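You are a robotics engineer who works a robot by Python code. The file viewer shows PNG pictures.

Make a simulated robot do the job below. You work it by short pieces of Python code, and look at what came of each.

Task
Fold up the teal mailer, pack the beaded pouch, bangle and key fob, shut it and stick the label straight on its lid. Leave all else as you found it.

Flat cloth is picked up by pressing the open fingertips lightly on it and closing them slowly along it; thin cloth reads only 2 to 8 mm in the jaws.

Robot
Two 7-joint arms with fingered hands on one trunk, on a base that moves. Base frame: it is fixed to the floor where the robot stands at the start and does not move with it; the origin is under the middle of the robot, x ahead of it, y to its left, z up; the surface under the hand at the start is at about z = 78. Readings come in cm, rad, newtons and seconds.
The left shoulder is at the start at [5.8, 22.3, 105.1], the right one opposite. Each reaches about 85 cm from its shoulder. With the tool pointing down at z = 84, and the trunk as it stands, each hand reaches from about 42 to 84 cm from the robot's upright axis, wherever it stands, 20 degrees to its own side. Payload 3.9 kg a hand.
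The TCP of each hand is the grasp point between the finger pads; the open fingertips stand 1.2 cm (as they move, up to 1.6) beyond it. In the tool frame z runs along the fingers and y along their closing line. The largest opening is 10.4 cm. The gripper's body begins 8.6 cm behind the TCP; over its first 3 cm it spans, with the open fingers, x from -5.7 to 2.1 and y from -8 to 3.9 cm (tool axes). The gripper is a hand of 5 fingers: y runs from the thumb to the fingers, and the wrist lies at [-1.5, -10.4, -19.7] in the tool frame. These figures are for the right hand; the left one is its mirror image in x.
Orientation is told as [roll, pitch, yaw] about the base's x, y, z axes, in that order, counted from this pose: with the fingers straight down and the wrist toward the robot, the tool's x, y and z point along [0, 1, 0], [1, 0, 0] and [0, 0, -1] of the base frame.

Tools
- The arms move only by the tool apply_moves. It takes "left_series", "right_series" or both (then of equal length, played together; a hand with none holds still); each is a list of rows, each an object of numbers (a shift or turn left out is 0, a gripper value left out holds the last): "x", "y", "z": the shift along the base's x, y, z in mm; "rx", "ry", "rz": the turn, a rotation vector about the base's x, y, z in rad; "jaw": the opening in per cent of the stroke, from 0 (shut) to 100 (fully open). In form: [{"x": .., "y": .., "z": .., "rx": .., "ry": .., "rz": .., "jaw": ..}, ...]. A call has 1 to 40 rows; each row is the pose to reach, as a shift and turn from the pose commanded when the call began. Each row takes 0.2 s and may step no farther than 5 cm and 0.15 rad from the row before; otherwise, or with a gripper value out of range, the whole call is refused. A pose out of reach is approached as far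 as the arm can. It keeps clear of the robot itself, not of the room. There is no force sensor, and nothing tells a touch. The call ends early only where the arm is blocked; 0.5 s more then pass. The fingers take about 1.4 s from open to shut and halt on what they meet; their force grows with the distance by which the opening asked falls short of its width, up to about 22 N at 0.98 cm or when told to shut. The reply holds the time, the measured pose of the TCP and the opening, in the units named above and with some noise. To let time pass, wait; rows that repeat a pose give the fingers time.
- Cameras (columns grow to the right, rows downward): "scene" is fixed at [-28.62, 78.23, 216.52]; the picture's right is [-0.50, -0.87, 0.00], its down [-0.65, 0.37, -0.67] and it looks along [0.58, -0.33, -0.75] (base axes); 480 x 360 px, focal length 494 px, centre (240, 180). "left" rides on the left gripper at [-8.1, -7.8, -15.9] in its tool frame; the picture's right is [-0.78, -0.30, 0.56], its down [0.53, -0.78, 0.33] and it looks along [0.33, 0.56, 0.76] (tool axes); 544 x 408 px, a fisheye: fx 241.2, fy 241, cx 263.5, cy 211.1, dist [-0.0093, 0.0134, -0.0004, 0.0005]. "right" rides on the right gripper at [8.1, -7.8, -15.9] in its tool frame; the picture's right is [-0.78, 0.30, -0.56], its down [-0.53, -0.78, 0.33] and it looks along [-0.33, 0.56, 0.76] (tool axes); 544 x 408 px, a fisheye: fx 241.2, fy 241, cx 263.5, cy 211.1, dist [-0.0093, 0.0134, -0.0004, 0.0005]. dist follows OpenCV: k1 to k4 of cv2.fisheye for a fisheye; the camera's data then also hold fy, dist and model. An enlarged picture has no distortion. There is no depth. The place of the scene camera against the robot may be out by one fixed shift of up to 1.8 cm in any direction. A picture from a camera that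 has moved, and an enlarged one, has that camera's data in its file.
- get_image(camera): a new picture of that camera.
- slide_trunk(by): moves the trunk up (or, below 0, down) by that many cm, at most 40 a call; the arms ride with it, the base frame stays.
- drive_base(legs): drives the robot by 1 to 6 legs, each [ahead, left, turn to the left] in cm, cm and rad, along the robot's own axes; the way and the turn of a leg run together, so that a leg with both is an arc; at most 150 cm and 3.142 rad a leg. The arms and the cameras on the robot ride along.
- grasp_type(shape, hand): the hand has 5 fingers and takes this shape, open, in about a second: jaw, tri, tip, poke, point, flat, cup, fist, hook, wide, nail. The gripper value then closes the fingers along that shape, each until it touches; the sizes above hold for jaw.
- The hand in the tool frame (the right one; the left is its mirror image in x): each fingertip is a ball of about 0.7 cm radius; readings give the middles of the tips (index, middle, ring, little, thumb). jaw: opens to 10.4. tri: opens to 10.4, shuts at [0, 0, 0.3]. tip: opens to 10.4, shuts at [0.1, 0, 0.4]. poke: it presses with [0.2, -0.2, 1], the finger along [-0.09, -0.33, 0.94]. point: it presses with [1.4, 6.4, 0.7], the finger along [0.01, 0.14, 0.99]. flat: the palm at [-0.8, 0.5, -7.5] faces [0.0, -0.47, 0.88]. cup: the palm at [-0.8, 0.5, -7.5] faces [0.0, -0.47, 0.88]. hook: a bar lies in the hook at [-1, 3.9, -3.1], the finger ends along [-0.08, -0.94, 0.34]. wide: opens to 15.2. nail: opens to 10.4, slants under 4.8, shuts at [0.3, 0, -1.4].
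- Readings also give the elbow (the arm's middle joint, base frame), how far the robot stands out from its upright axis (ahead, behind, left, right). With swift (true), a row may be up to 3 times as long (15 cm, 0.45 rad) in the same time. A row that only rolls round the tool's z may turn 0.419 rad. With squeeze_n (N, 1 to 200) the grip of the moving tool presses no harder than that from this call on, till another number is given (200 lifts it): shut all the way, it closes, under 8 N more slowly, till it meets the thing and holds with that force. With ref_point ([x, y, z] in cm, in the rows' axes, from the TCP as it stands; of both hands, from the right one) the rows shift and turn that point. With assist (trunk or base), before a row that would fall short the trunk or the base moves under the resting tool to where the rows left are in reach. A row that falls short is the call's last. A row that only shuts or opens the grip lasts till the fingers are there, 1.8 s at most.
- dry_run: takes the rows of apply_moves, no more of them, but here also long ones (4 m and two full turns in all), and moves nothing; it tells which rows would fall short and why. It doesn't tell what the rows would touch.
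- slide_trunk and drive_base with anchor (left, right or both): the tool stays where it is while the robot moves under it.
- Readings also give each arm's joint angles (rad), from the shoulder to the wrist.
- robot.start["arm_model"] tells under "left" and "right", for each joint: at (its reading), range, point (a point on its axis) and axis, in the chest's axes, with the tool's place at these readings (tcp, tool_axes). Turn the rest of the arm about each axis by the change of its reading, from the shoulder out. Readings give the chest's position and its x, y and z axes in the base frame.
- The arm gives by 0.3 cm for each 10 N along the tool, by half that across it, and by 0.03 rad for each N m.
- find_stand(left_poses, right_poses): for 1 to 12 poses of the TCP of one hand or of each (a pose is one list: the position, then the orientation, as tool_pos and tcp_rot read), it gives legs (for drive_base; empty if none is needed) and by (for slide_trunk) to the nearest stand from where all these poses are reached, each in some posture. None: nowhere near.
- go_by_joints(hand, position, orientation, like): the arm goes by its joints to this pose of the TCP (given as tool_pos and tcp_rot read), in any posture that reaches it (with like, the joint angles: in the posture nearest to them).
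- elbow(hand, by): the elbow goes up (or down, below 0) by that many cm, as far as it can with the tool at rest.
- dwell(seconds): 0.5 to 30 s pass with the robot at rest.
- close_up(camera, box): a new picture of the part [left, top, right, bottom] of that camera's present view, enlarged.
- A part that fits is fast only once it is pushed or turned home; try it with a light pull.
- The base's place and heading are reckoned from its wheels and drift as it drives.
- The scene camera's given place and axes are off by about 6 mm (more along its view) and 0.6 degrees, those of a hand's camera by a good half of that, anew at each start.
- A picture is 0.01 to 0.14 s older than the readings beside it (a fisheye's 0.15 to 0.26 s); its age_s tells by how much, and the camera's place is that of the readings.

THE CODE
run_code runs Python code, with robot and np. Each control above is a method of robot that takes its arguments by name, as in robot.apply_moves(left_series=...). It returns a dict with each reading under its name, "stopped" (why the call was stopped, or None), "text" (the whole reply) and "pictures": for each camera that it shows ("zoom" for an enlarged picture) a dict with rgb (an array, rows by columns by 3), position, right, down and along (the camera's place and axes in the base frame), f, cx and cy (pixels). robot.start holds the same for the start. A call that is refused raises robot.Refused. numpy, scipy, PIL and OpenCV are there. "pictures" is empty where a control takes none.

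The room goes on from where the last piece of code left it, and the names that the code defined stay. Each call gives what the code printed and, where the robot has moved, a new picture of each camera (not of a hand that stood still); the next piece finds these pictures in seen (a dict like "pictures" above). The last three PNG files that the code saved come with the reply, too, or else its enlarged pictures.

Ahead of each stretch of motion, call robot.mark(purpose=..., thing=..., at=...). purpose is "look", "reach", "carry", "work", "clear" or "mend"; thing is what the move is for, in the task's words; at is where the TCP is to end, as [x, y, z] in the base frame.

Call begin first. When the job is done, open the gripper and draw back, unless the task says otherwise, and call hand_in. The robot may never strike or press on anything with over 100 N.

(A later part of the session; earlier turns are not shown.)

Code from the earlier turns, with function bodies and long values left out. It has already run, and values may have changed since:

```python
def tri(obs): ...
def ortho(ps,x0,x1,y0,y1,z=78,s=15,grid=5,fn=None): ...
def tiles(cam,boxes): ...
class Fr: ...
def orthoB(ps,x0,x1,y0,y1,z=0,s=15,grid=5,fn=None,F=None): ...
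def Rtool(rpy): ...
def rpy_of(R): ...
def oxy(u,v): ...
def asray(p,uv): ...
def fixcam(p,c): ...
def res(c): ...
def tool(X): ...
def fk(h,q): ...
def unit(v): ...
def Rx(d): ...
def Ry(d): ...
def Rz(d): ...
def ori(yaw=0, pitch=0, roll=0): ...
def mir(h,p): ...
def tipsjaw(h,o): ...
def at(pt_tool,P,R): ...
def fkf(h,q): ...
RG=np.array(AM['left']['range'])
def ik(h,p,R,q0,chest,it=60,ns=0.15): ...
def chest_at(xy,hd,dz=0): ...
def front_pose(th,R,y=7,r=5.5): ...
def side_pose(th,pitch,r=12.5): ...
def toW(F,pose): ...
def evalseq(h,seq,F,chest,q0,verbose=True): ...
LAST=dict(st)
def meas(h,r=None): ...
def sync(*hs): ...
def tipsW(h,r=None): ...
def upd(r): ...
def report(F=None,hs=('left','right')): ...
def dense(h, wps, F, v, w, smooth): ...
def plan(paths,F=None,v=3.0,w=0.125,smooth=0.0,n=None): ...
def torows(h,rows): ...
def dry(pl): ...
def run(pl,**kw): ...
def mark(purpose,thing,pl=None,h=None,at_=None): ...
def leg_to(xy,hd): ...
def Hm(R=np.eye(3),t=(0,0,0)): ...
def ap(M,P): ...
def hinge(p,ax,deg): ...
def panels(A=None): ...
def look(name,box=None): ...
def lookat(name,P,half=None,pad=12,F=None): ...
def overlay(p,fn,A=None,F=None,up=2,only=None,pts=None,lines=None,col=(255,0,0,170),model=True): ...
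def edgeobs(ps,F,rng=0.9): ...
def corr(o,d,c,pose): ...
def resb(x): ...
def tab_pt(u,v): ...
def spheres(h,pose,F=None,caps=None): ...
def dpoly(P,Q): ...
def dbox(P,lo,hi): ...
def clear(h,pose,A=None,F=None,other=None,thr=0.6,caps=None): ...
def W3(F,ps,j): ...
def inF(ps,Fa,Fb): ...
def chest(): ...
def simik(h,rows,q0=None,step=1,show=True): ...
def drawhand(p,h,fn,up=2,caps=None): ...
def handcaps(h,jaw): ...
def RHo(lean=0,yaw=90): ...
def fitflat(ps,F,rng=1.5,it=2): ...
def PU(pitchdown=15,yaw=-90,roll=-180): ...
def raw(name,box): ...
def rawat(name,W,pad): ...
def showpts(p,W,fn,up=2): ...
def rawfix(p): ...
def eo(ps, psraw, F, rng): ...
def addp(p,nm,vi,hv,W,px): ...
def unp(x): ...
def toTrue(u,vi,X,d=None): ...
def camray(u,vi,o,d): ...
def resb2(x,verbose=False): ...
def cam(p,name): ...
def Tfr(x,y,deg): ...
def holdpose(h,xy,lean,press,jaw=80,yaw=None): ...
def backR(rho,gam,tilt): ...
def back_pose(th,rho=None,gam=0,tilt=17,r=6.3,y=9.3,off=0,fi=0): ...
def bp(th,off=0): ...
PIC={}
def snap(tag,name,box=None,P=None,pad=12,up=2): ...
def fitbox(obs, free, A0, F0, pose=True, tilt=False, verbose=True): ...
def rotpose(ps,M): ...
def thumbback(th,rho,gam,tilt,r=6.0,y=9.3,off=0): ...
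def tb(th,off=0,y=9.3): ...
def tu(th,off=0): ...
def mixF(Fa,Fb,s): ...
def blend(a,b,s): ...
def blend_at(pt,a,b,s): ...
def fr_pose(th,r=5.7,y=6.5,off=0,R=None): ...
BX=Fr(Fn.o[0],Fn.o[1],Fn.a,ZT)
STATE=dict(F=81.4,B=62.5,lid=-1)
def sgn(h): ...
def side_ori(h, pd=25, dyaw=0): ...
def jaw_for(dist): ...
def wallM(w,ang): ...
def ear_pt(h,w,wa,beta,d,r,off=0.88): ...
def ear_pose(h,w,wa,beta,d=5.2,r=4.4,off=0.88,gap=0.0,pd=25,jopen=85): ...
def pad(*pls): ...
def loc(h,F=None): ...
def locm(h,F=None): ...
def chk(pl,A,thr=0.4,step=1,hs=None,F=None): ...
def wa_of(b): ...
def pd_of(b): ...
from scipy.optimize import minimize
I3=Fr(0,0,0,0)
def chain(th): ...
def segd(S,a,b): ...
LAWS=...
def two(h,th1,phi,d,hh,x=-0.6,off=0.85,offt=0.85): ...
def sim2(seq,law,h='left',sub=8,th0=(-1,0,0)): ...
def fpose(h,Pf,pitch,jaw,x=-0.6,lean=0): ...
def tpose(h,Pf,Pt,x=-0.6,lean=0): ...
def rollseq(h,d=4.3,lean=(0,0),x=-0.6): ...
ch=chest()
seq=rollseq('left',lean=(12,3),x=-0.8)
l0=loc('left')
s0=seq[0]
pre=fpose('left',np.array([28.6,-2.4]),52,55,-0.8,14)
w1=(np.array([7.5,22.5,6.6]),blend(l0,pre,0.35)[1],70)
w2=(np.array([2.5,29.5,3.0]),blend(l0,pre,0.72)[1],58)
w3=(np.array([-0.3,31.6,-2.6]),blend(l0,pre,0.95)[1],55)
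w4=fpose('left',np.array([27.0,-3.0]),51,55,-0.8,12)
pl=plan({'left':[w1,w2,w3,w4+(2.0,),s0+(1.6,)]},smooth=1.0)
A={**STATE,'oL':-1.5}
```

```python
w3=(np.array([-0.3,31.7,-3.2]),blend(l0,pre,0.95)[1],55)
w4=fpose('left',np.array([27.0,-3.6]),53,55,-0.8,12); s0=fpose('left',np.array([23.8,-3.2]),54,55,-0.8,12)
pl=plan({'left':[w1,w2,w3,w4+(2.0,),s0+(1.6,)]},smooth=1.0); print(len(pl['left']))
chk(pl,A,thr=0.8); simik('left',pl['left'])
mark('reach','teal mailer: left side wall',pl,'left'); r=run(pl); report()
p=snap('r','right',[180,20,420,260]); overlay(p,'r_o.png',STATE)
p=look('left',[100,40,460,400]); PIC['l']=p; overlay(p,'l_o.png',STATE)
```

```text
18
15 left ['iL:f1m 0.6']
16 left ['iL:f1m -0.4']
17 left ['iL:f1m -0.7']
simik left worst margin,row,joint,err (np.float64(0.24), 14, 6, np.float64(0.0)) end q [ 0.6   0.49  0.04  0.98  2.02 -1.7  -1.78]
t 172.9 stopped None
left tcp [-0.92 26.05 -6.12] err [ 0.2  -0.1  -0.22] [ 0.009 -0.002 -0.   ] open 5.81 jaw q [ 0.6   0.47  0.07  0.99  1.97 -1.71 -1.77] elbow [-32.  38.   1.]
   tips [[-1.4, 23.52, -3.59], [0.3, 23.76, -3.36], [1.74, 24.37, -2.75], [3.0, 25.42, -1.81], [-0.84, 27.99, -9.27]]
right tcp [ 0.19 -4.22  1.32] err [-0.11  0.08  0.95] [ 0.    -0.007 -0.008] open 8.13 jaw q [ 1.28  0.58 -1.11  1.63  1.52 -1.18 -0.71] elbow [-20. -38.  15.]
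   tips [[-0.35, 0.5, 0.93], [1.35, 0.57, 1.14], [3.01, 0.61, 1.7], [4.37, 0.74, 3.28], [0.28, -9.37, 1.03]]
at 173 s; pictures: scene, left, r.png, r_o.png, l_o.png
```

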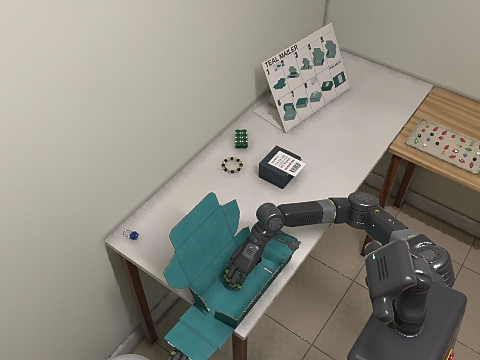

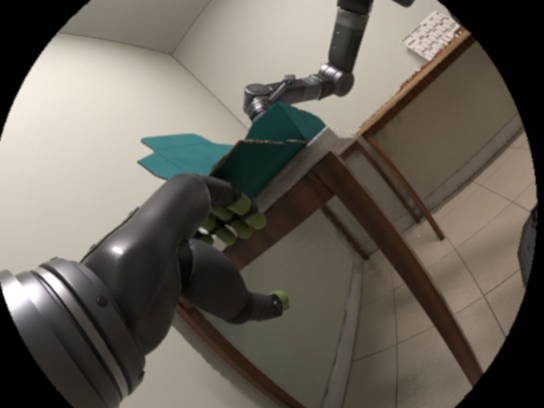

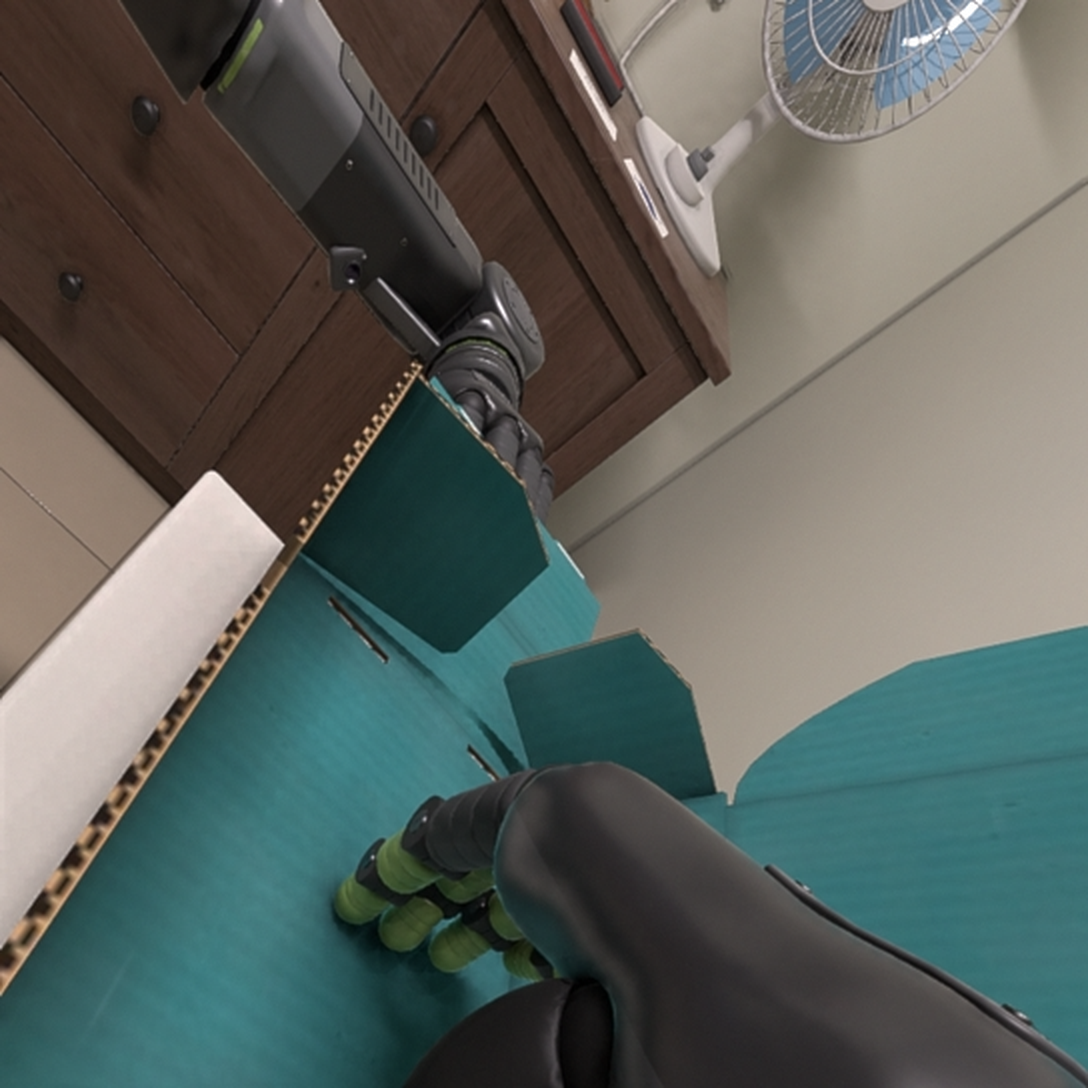

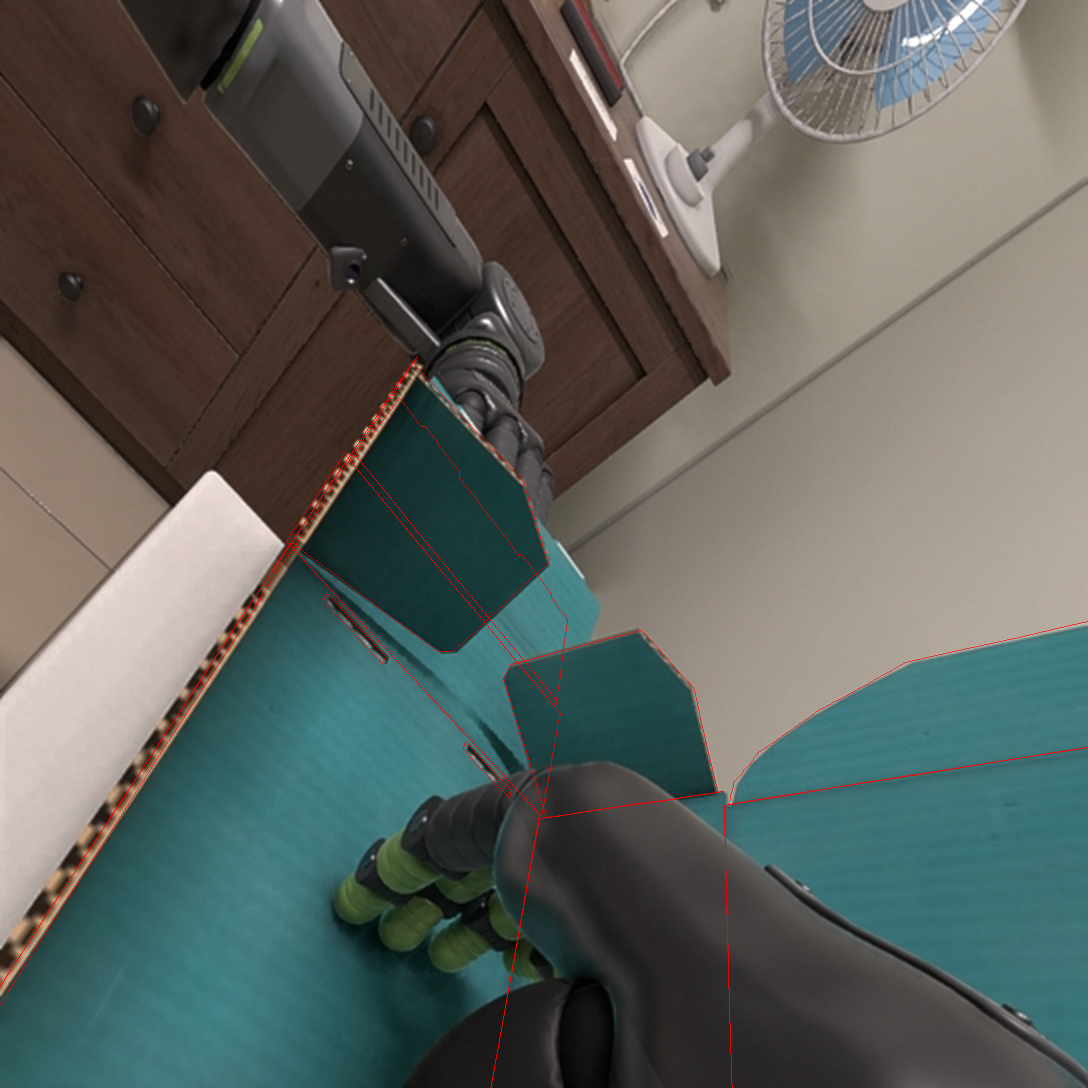

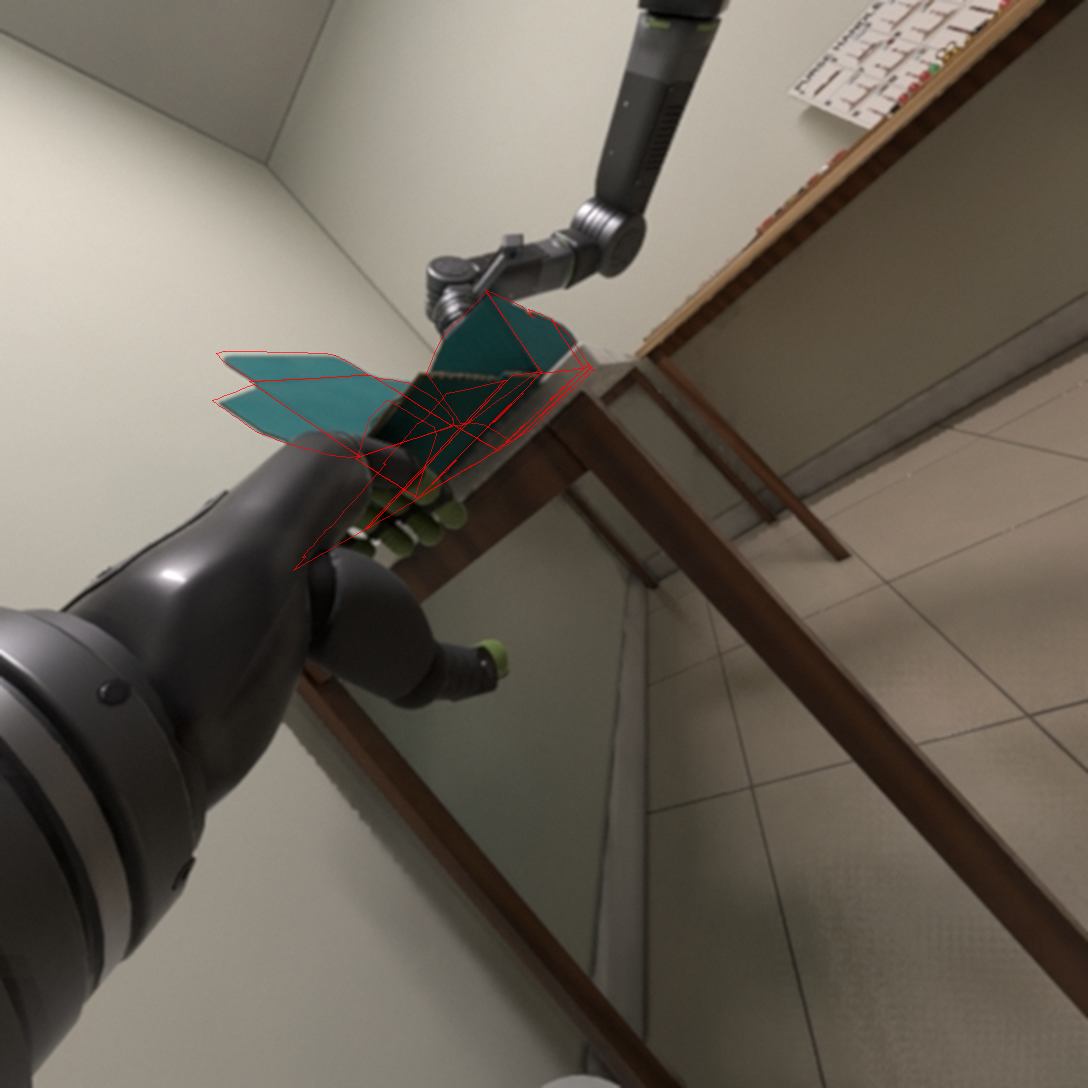

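```python
pl=plan({'left':[s+(1.5,) for s in seq[1:9]]},smooth=0.5,w=0.09); print(len(pl['left']))
mark('work','teal mailer: raise left side wall',pl,'left'); r=run(pl); report()
A={**STATE,'oL':85,'sL':16,'iL':16}
p=snap('s','scene',[155,230,285,360]); overlay(p,'s_o.png',A)
p=snap('r','right',[180,0,420,240]); overlay(p,'r_o.png',A)
p=look('left',[130,60,430,360]); PIC['l']=p; overlay(p,'l_o.png',A)
```

```text
17
t 176.8 stopped None
left tcp [-1.08 11.94  8.49] err [ 0.04 -0.14 -0.19] [ 0.002  0.003 -0.002] open 5.97 jaw q [ 0.51  0.25  0.03  1.46  2.17 -1.36 -1.44] elbow [-34.  31.  -2.]
   tips [[-1.59, 10.51, 12.05], [0.09, 10.88, 12.05], [1.61, 11.66, 12.23], [2.88, 12.99, 12.78], [-1.01, 12.65, 4.72]]
right tcp [ 0.19 -4.24  1.32] err [-0.11  0.06  0.95] [ 0.002 -0.009 -0.006] open 8.13 jaw q [ 1.29  0.58 -1.11  1.63  1.52 -1.18 -0.71] elbow [-20. -38.  15.]
   tips [[-0.35, 0.49, 0.94], [1.34, 0.56, 1.15], [3.01, 0.6, 1.71], [4.36, 0.73, 3.3], [0.25, -9.33, 1.07]]
at 177 s; pictures: scene, left, r.png, r_o.png, l_o.png
```

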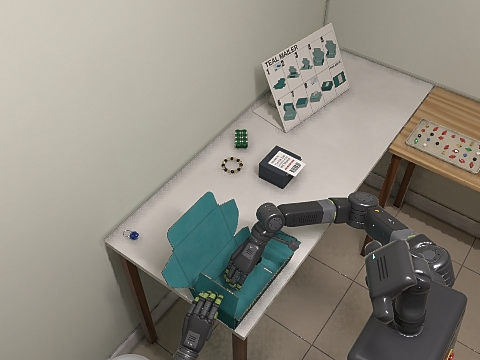

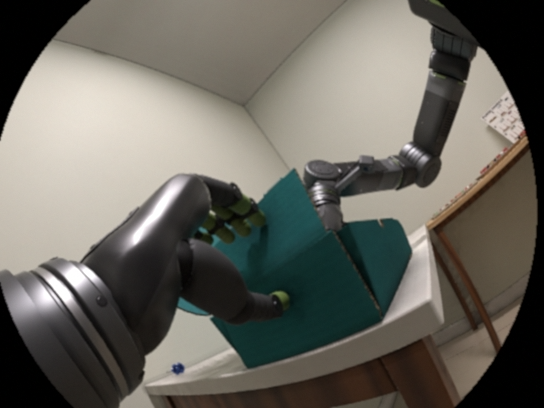

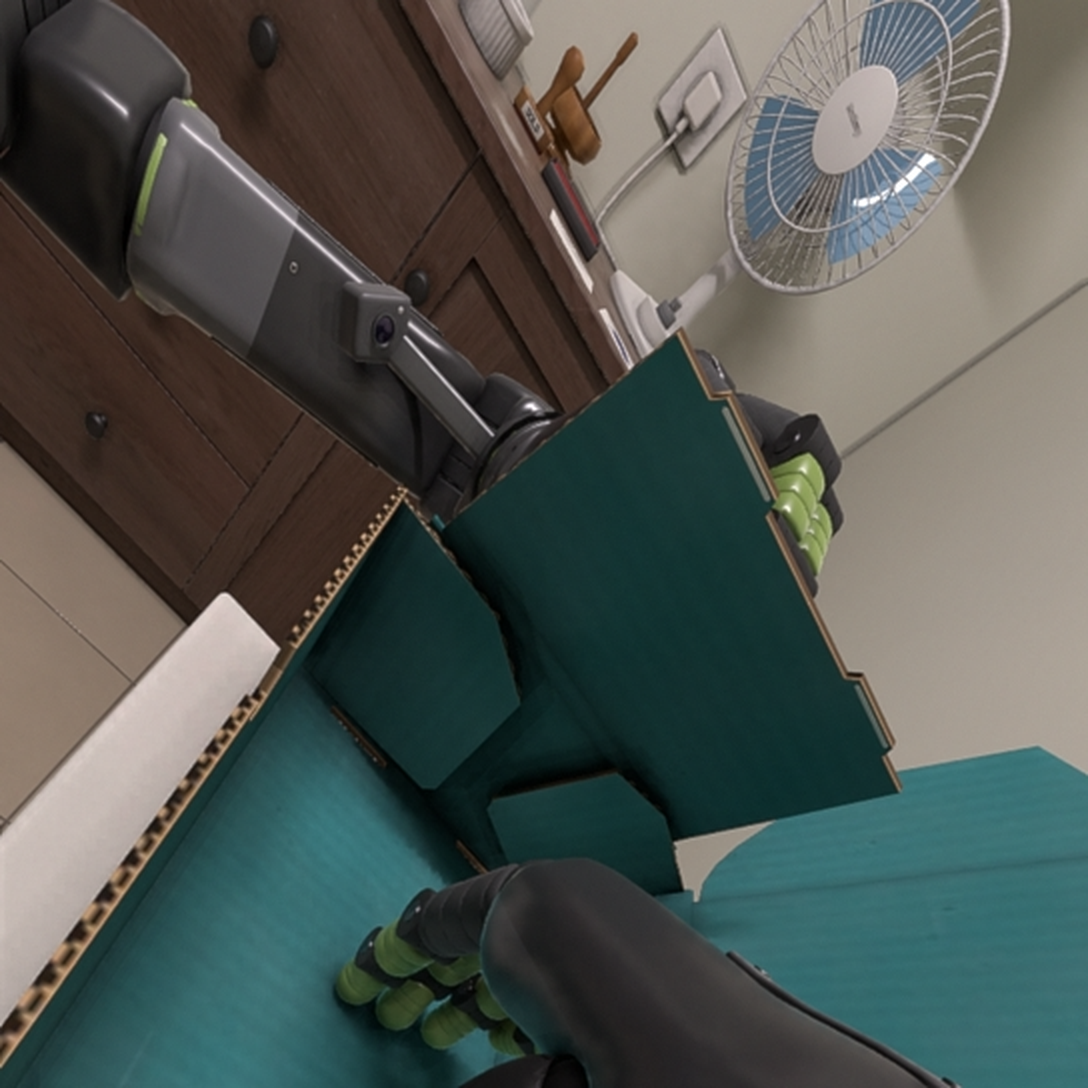

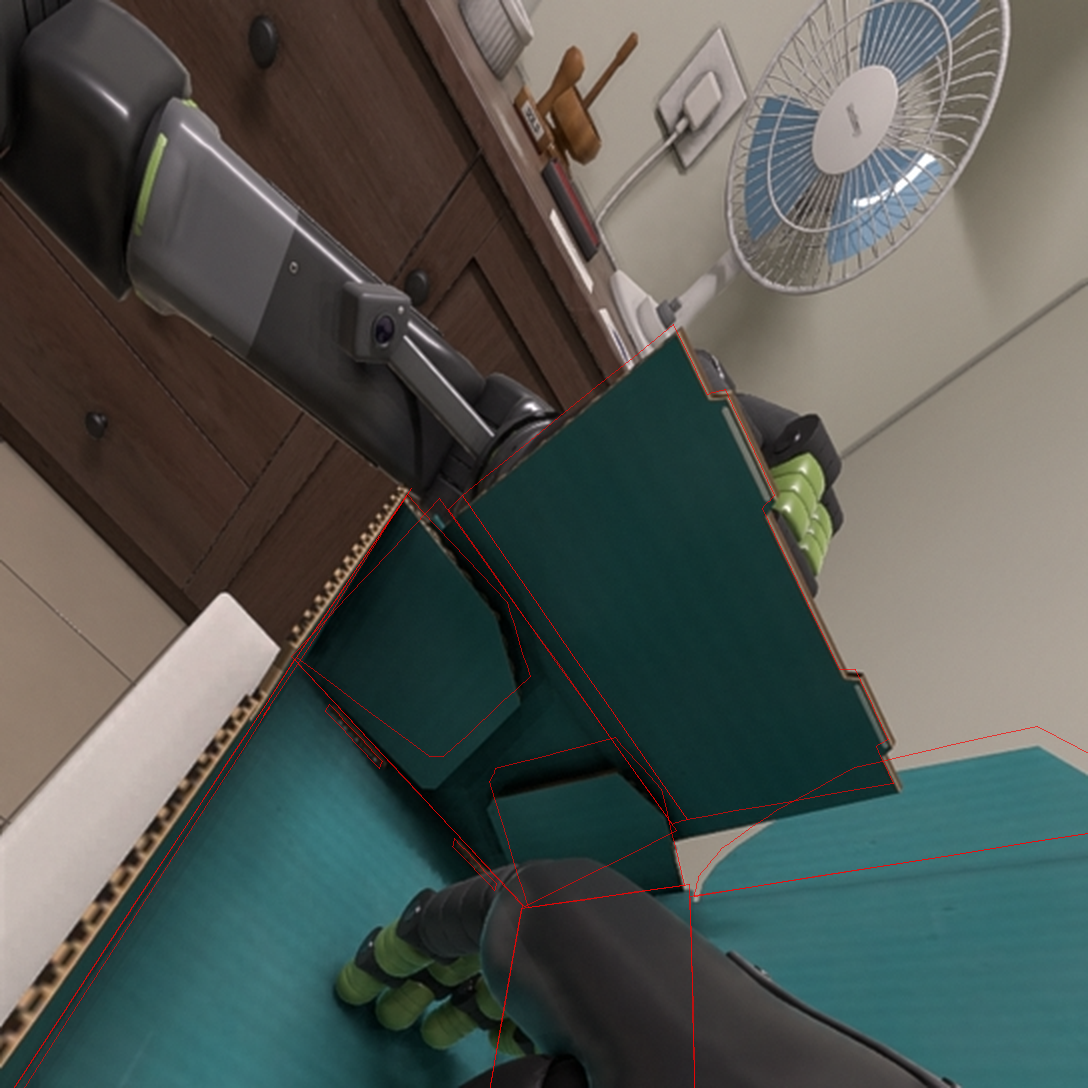

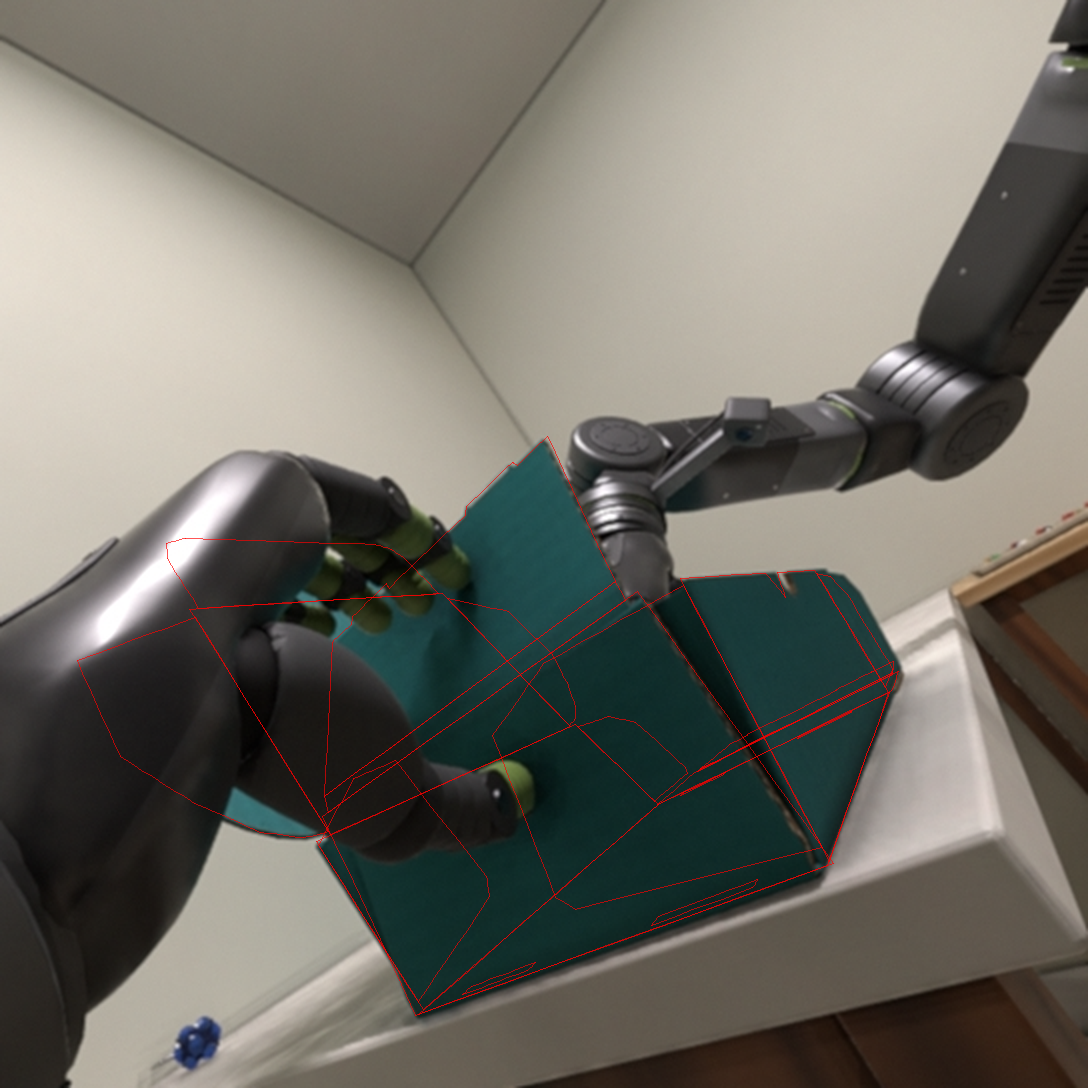

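```python
pl=plan({'left':[s+(1.0,) for s in seq[9:14]]},smooth=0.5,w=0.09); print(len(pl['left']))
mark('work','teal mailer: roll left inner wall over the ears',pl,'left'); r=run(pl); report()
A={**STATE,'oL':90,'sL':52,'iL':52,'eFL':90,'eBL':90,'B':75}
p=snap('s','scene',[165,250,265,350]); overlay(p,'s_o.png',A)
p=snap('r','right',[220,30,400,210]); overlay(p,'r_o.png',A)
p=look('left',[130,100,430,400]); PIC['l']=p; overlay(p,'l_o.png',A)
```

```text
11
t 179.6 stopped None
left tcp [-0.92  9.83  7.39] err [0.16 0.2  0.93] [-0.026 -0.01   0.006] open 5.07 jaw q [ 0.86  0.49 -0.37  1.65  1.64 -1.42 -0.94] elbow [-26.  38.   6.]
   tips [[-1.43, 6.63, 8.53], [0.18, 6.85, 8.79], [1.83, 7.21, 8.97], [3.3, 7.57, 10.33], [-0.9, 12.49, 5.65]]
right tcp [ 0.08 -4.26  1.29] err [-0.22  0.04  0.92] [ 0.002 -0.01  -0.006] open 8.14 jaw q [ 1.28  0.58 -1.11  1.63  1.51 -1.18 -0.72] elbow [-20. -38.  16.]
   tips [[-0.36, 0.42, 0.99], [1.23, 0.54, 1.12], [2.89, 0.58, 1.68], [4.25, 0.71, 3.28], [0.17, -9.41, 0.95]]
at 180 s; pictures: scene, left, r.png, r_o.png, l_o.png
```

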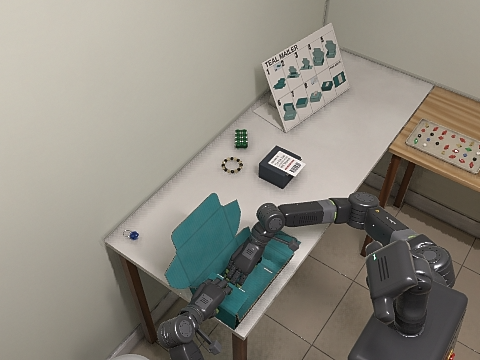

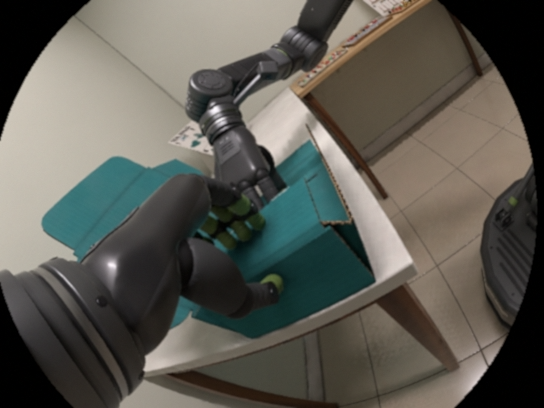

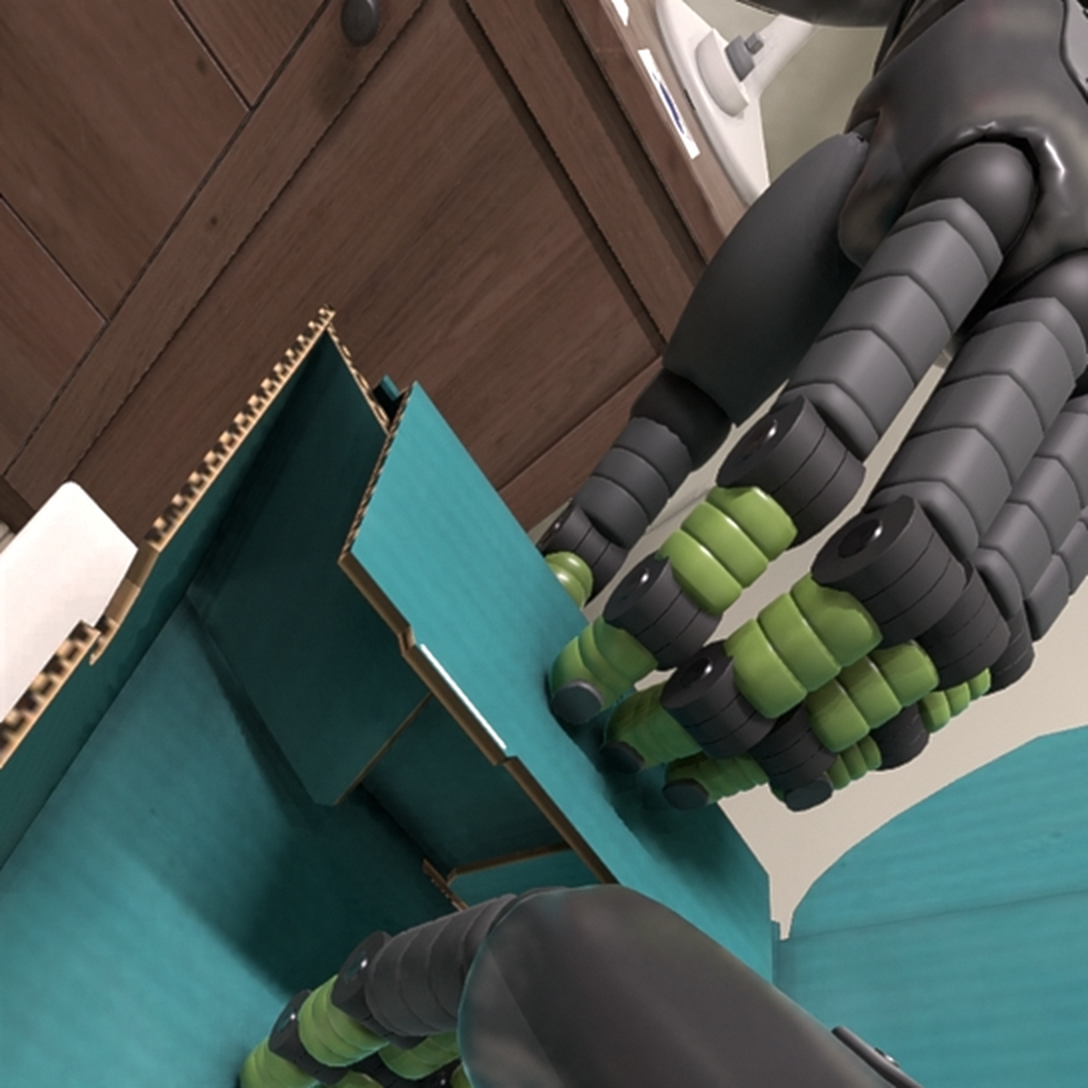

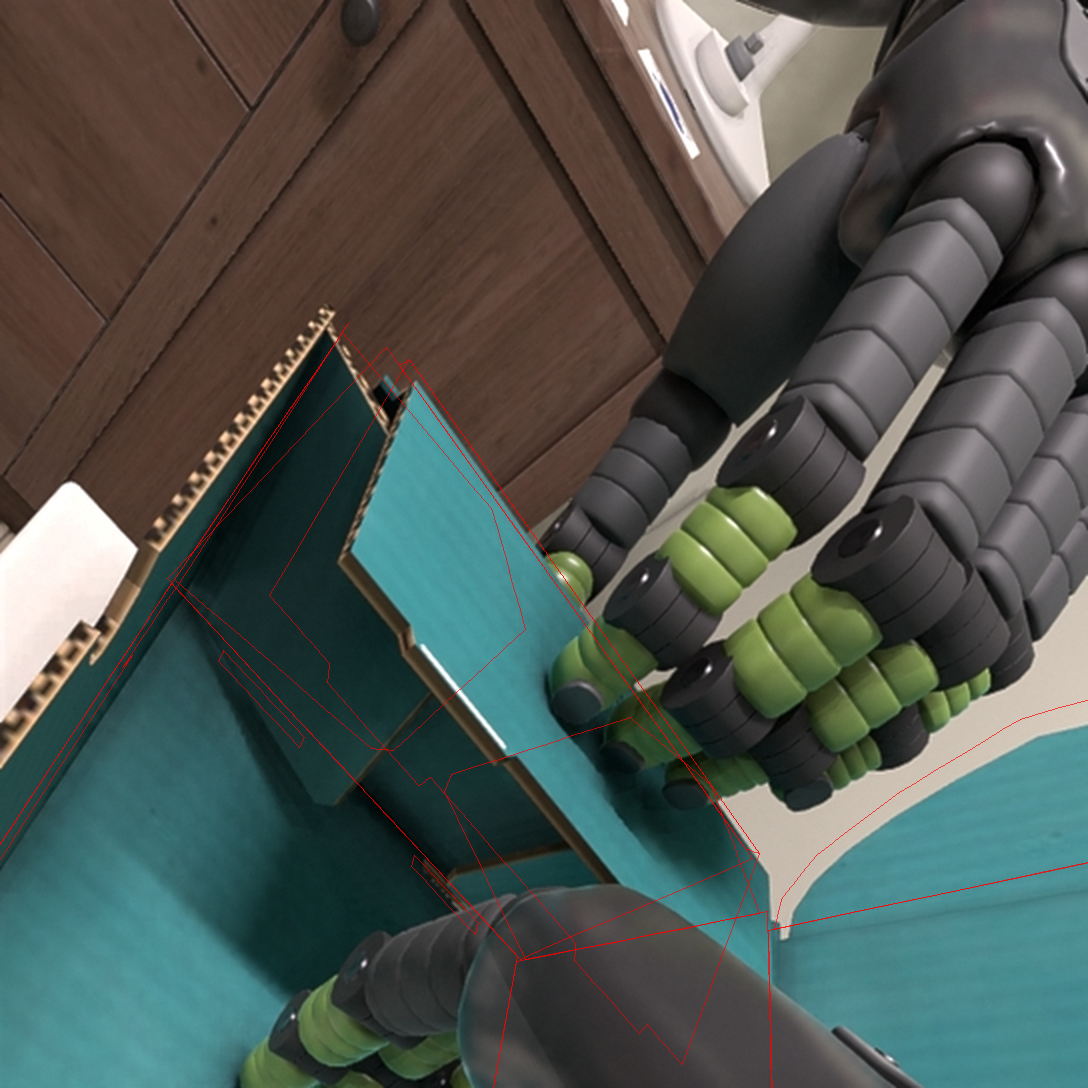

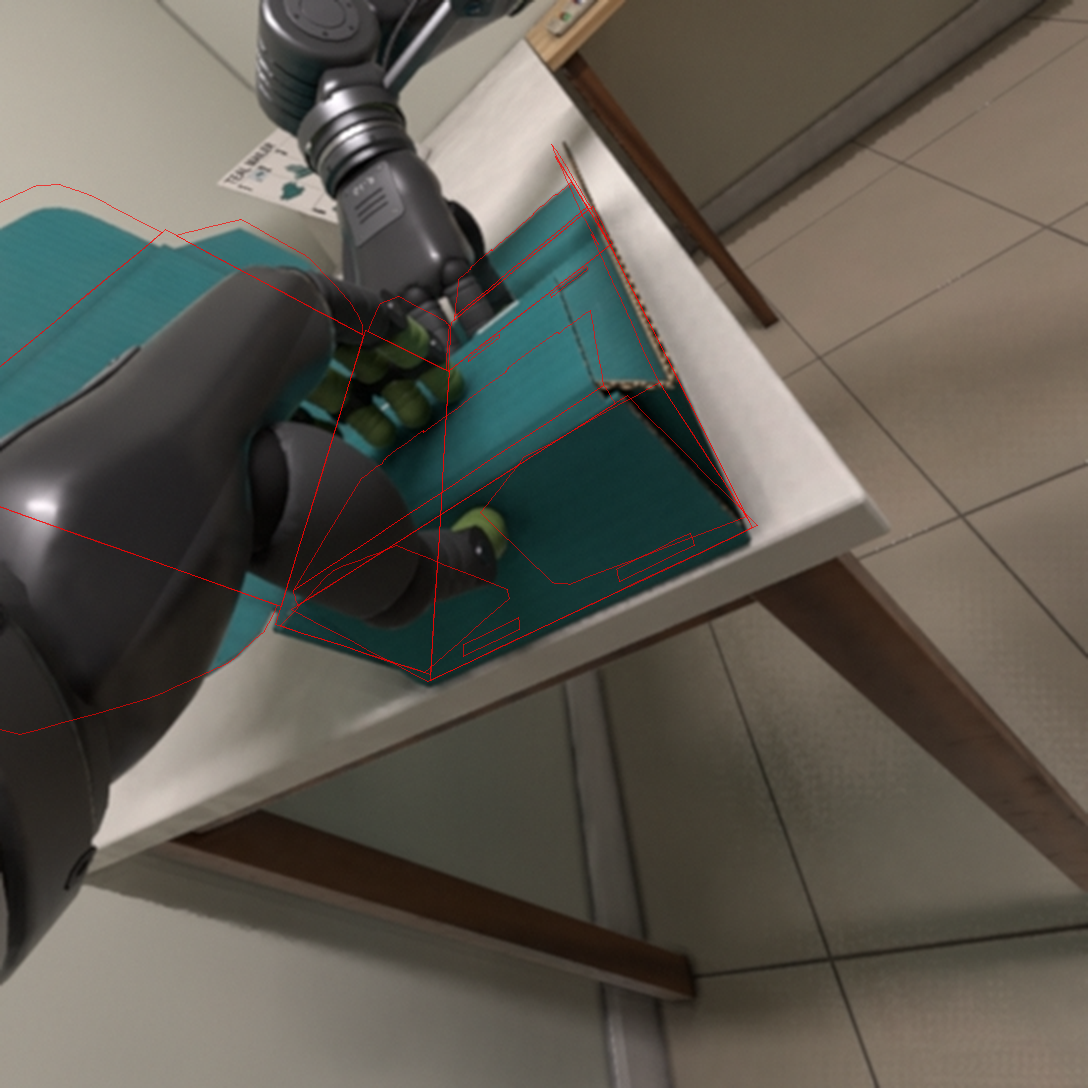

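```python
p=snap('s','scene',[185,270,255,340]); 
p=snap('r','right',[250,60,350,160]); 
p=snap('l','left',[290,170,390,270]); 
```

```text
at 180 s; pictures: s.png, r.png, l.png
```

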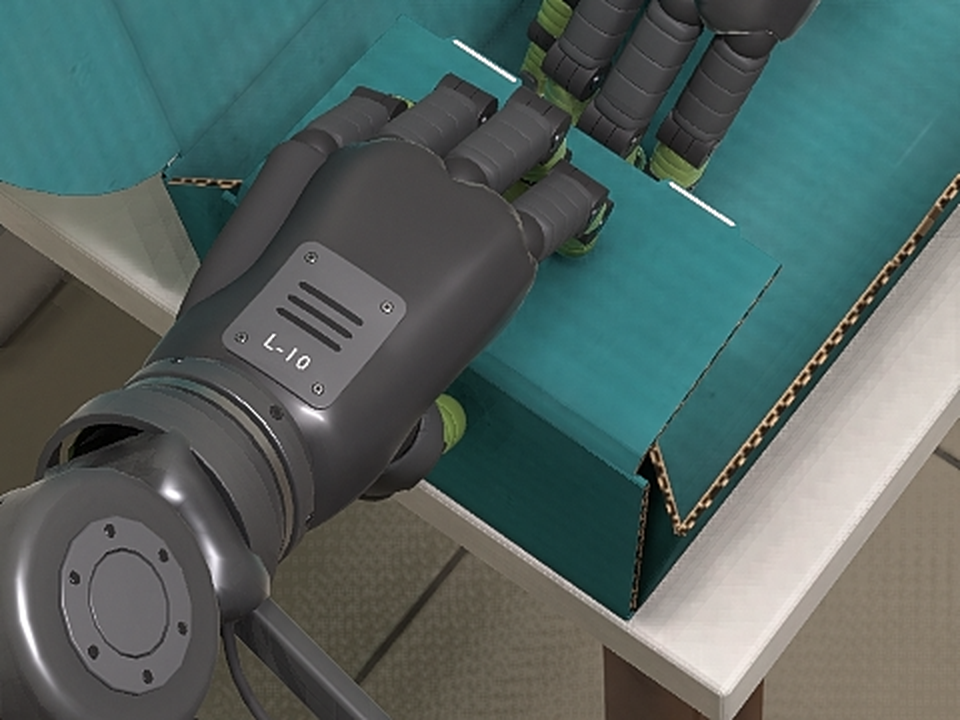

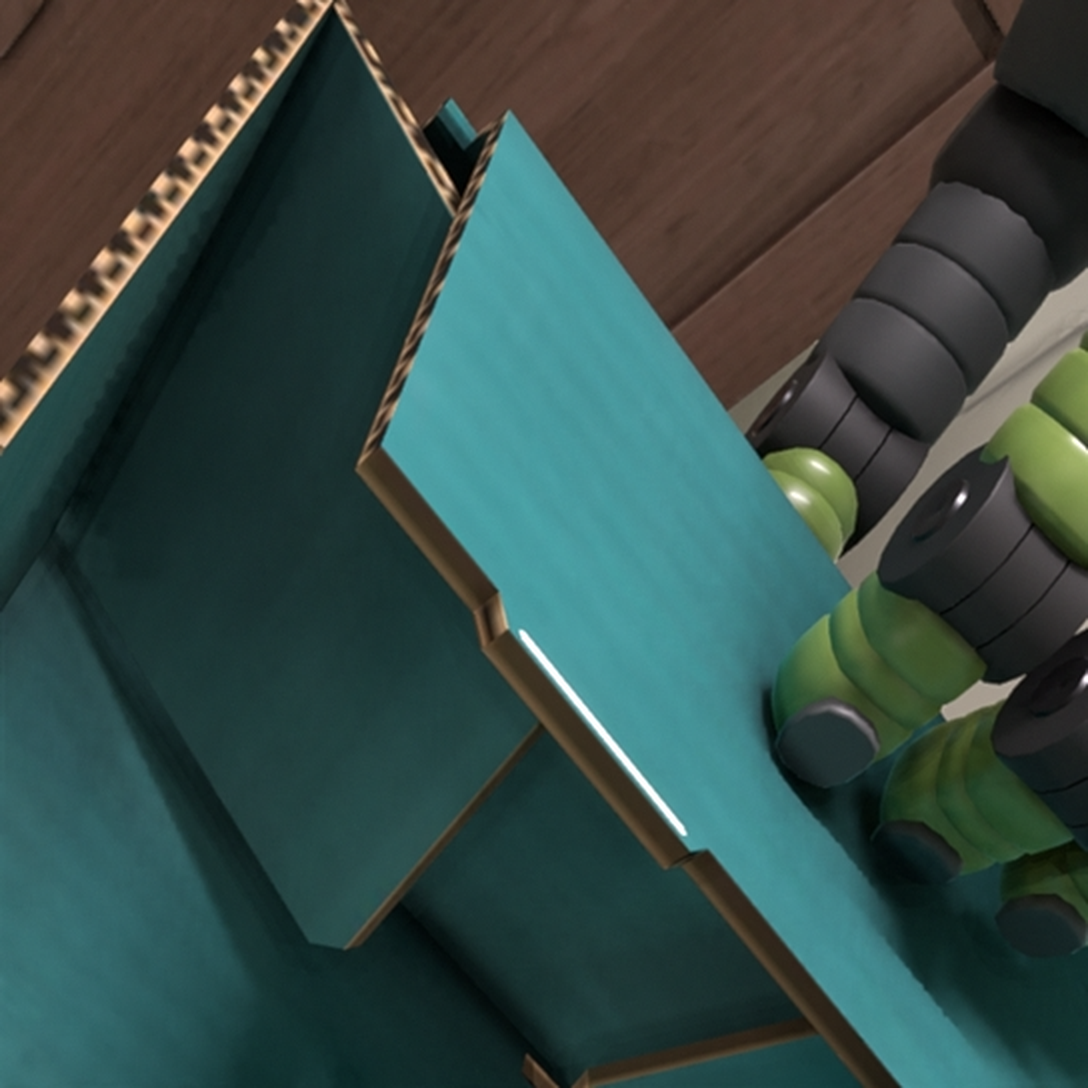

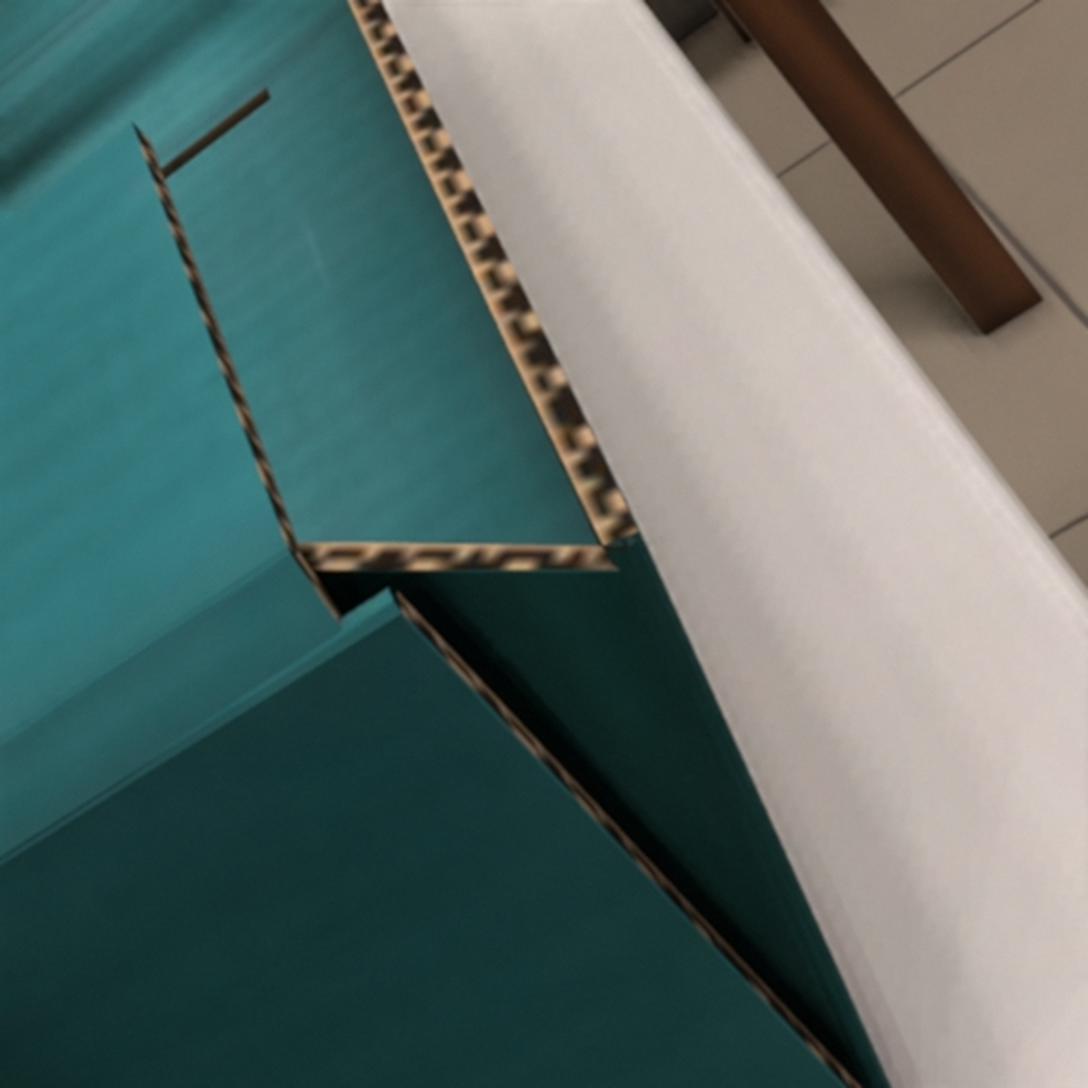

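```python
obs=[('r','eFL',2,348,946),('r','eFL',1,310,942),('r','iL',11,372,458),('r','iL',0,503,114),('r','oL',3,440,112),('r','eBL',2,585,1076),('r','eBL',(2,3),800,1028),
('s','F',2,682,530),('s','iL',11,780,268),('s','iL',2,402,18),('s','B',2,167,178),('s','oL',0,632,618),('s','oL',3,645,481),('s','eBL',(4,5),238,184),
('l','F',2,622,548),('l','iL',11,137,126),('l','oL',3,395,596),('l','eFL',(4,5),310,557)]
A,F=fitbox(obs,['F','eFL','B','eBL','oL','sL','iL'],{**STATE,'oL':90,'sL':45,'iL':45,'eFL':105,'eBL':100},BX,pose=True)
Q=panels(A); 
for n in ('eFL','eBL','sL'): print(n,Q[n].round(2).tolist())
print(Q['iL'][[0,11]].round(2))
overlay(PIC['s'],'s_o.png',A,F); overlay(PIC['r'],'r_o.png',A,F)
```

```text
r eFL 2 0.03;  r eFL 1 0.09;  r iL 11 0.02;  r iL 0 0.09;  r oL 3 0.27;  r eBL 2 0.07;  r eBL (2, 3) 0.04;  s F 2 0.04;  s iL 11 0.13;  s iL 2 0.17;  s B 2 0.09;  s oL 0 0.1;  s oL 3 0.09;  s eBL (4, 5) 0.02;  l F 2 0.08;  l iL 11 0.1;  l oL 3 0.1;  l eFL (4, 5) 0.0;
pose in T [ 11.02 -11.83  -0.  ] -0.5 tilt [-0. -0.] {'F': np.float64(76.7), 'eFL': np.float64(127.9), 'B': np.float64(74.8), 'eBL': np.float64(116.4), 'oL': np.float64(95.5), 'sL': np.float64(38.9), 'iL': np.float64(45.5)}
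eFL [[-7.57, 11.3, 0.39], [-2.5, 7.24, 1.59], [-2.25, 6.97, 2.06], [-3.32, 6.97, 6.59], [-5.54, 8.5, 7.4], [-9.1, 11.3, 6.86]]
eBL [[7.58, 11.3, 0.39], [1.87, 8.37, 1.94], [1.59, 8.17, 2.43], [2.81, 8.17, 6.92], [5.31, 9.28, 7.59], [9.33, 11.3, 6.81]]
sL [[-7.25, 10.85, 7.37], [7.25, 10.85, 7.37], [7.25, 10.43, 7.79], [-7.25, 10.43, 7.79]]
[[-7.25 10.43  7.79]
 [-6.95  3.43  7.81]]
at 180 s; pictures: s_o.png, r_o.png
```

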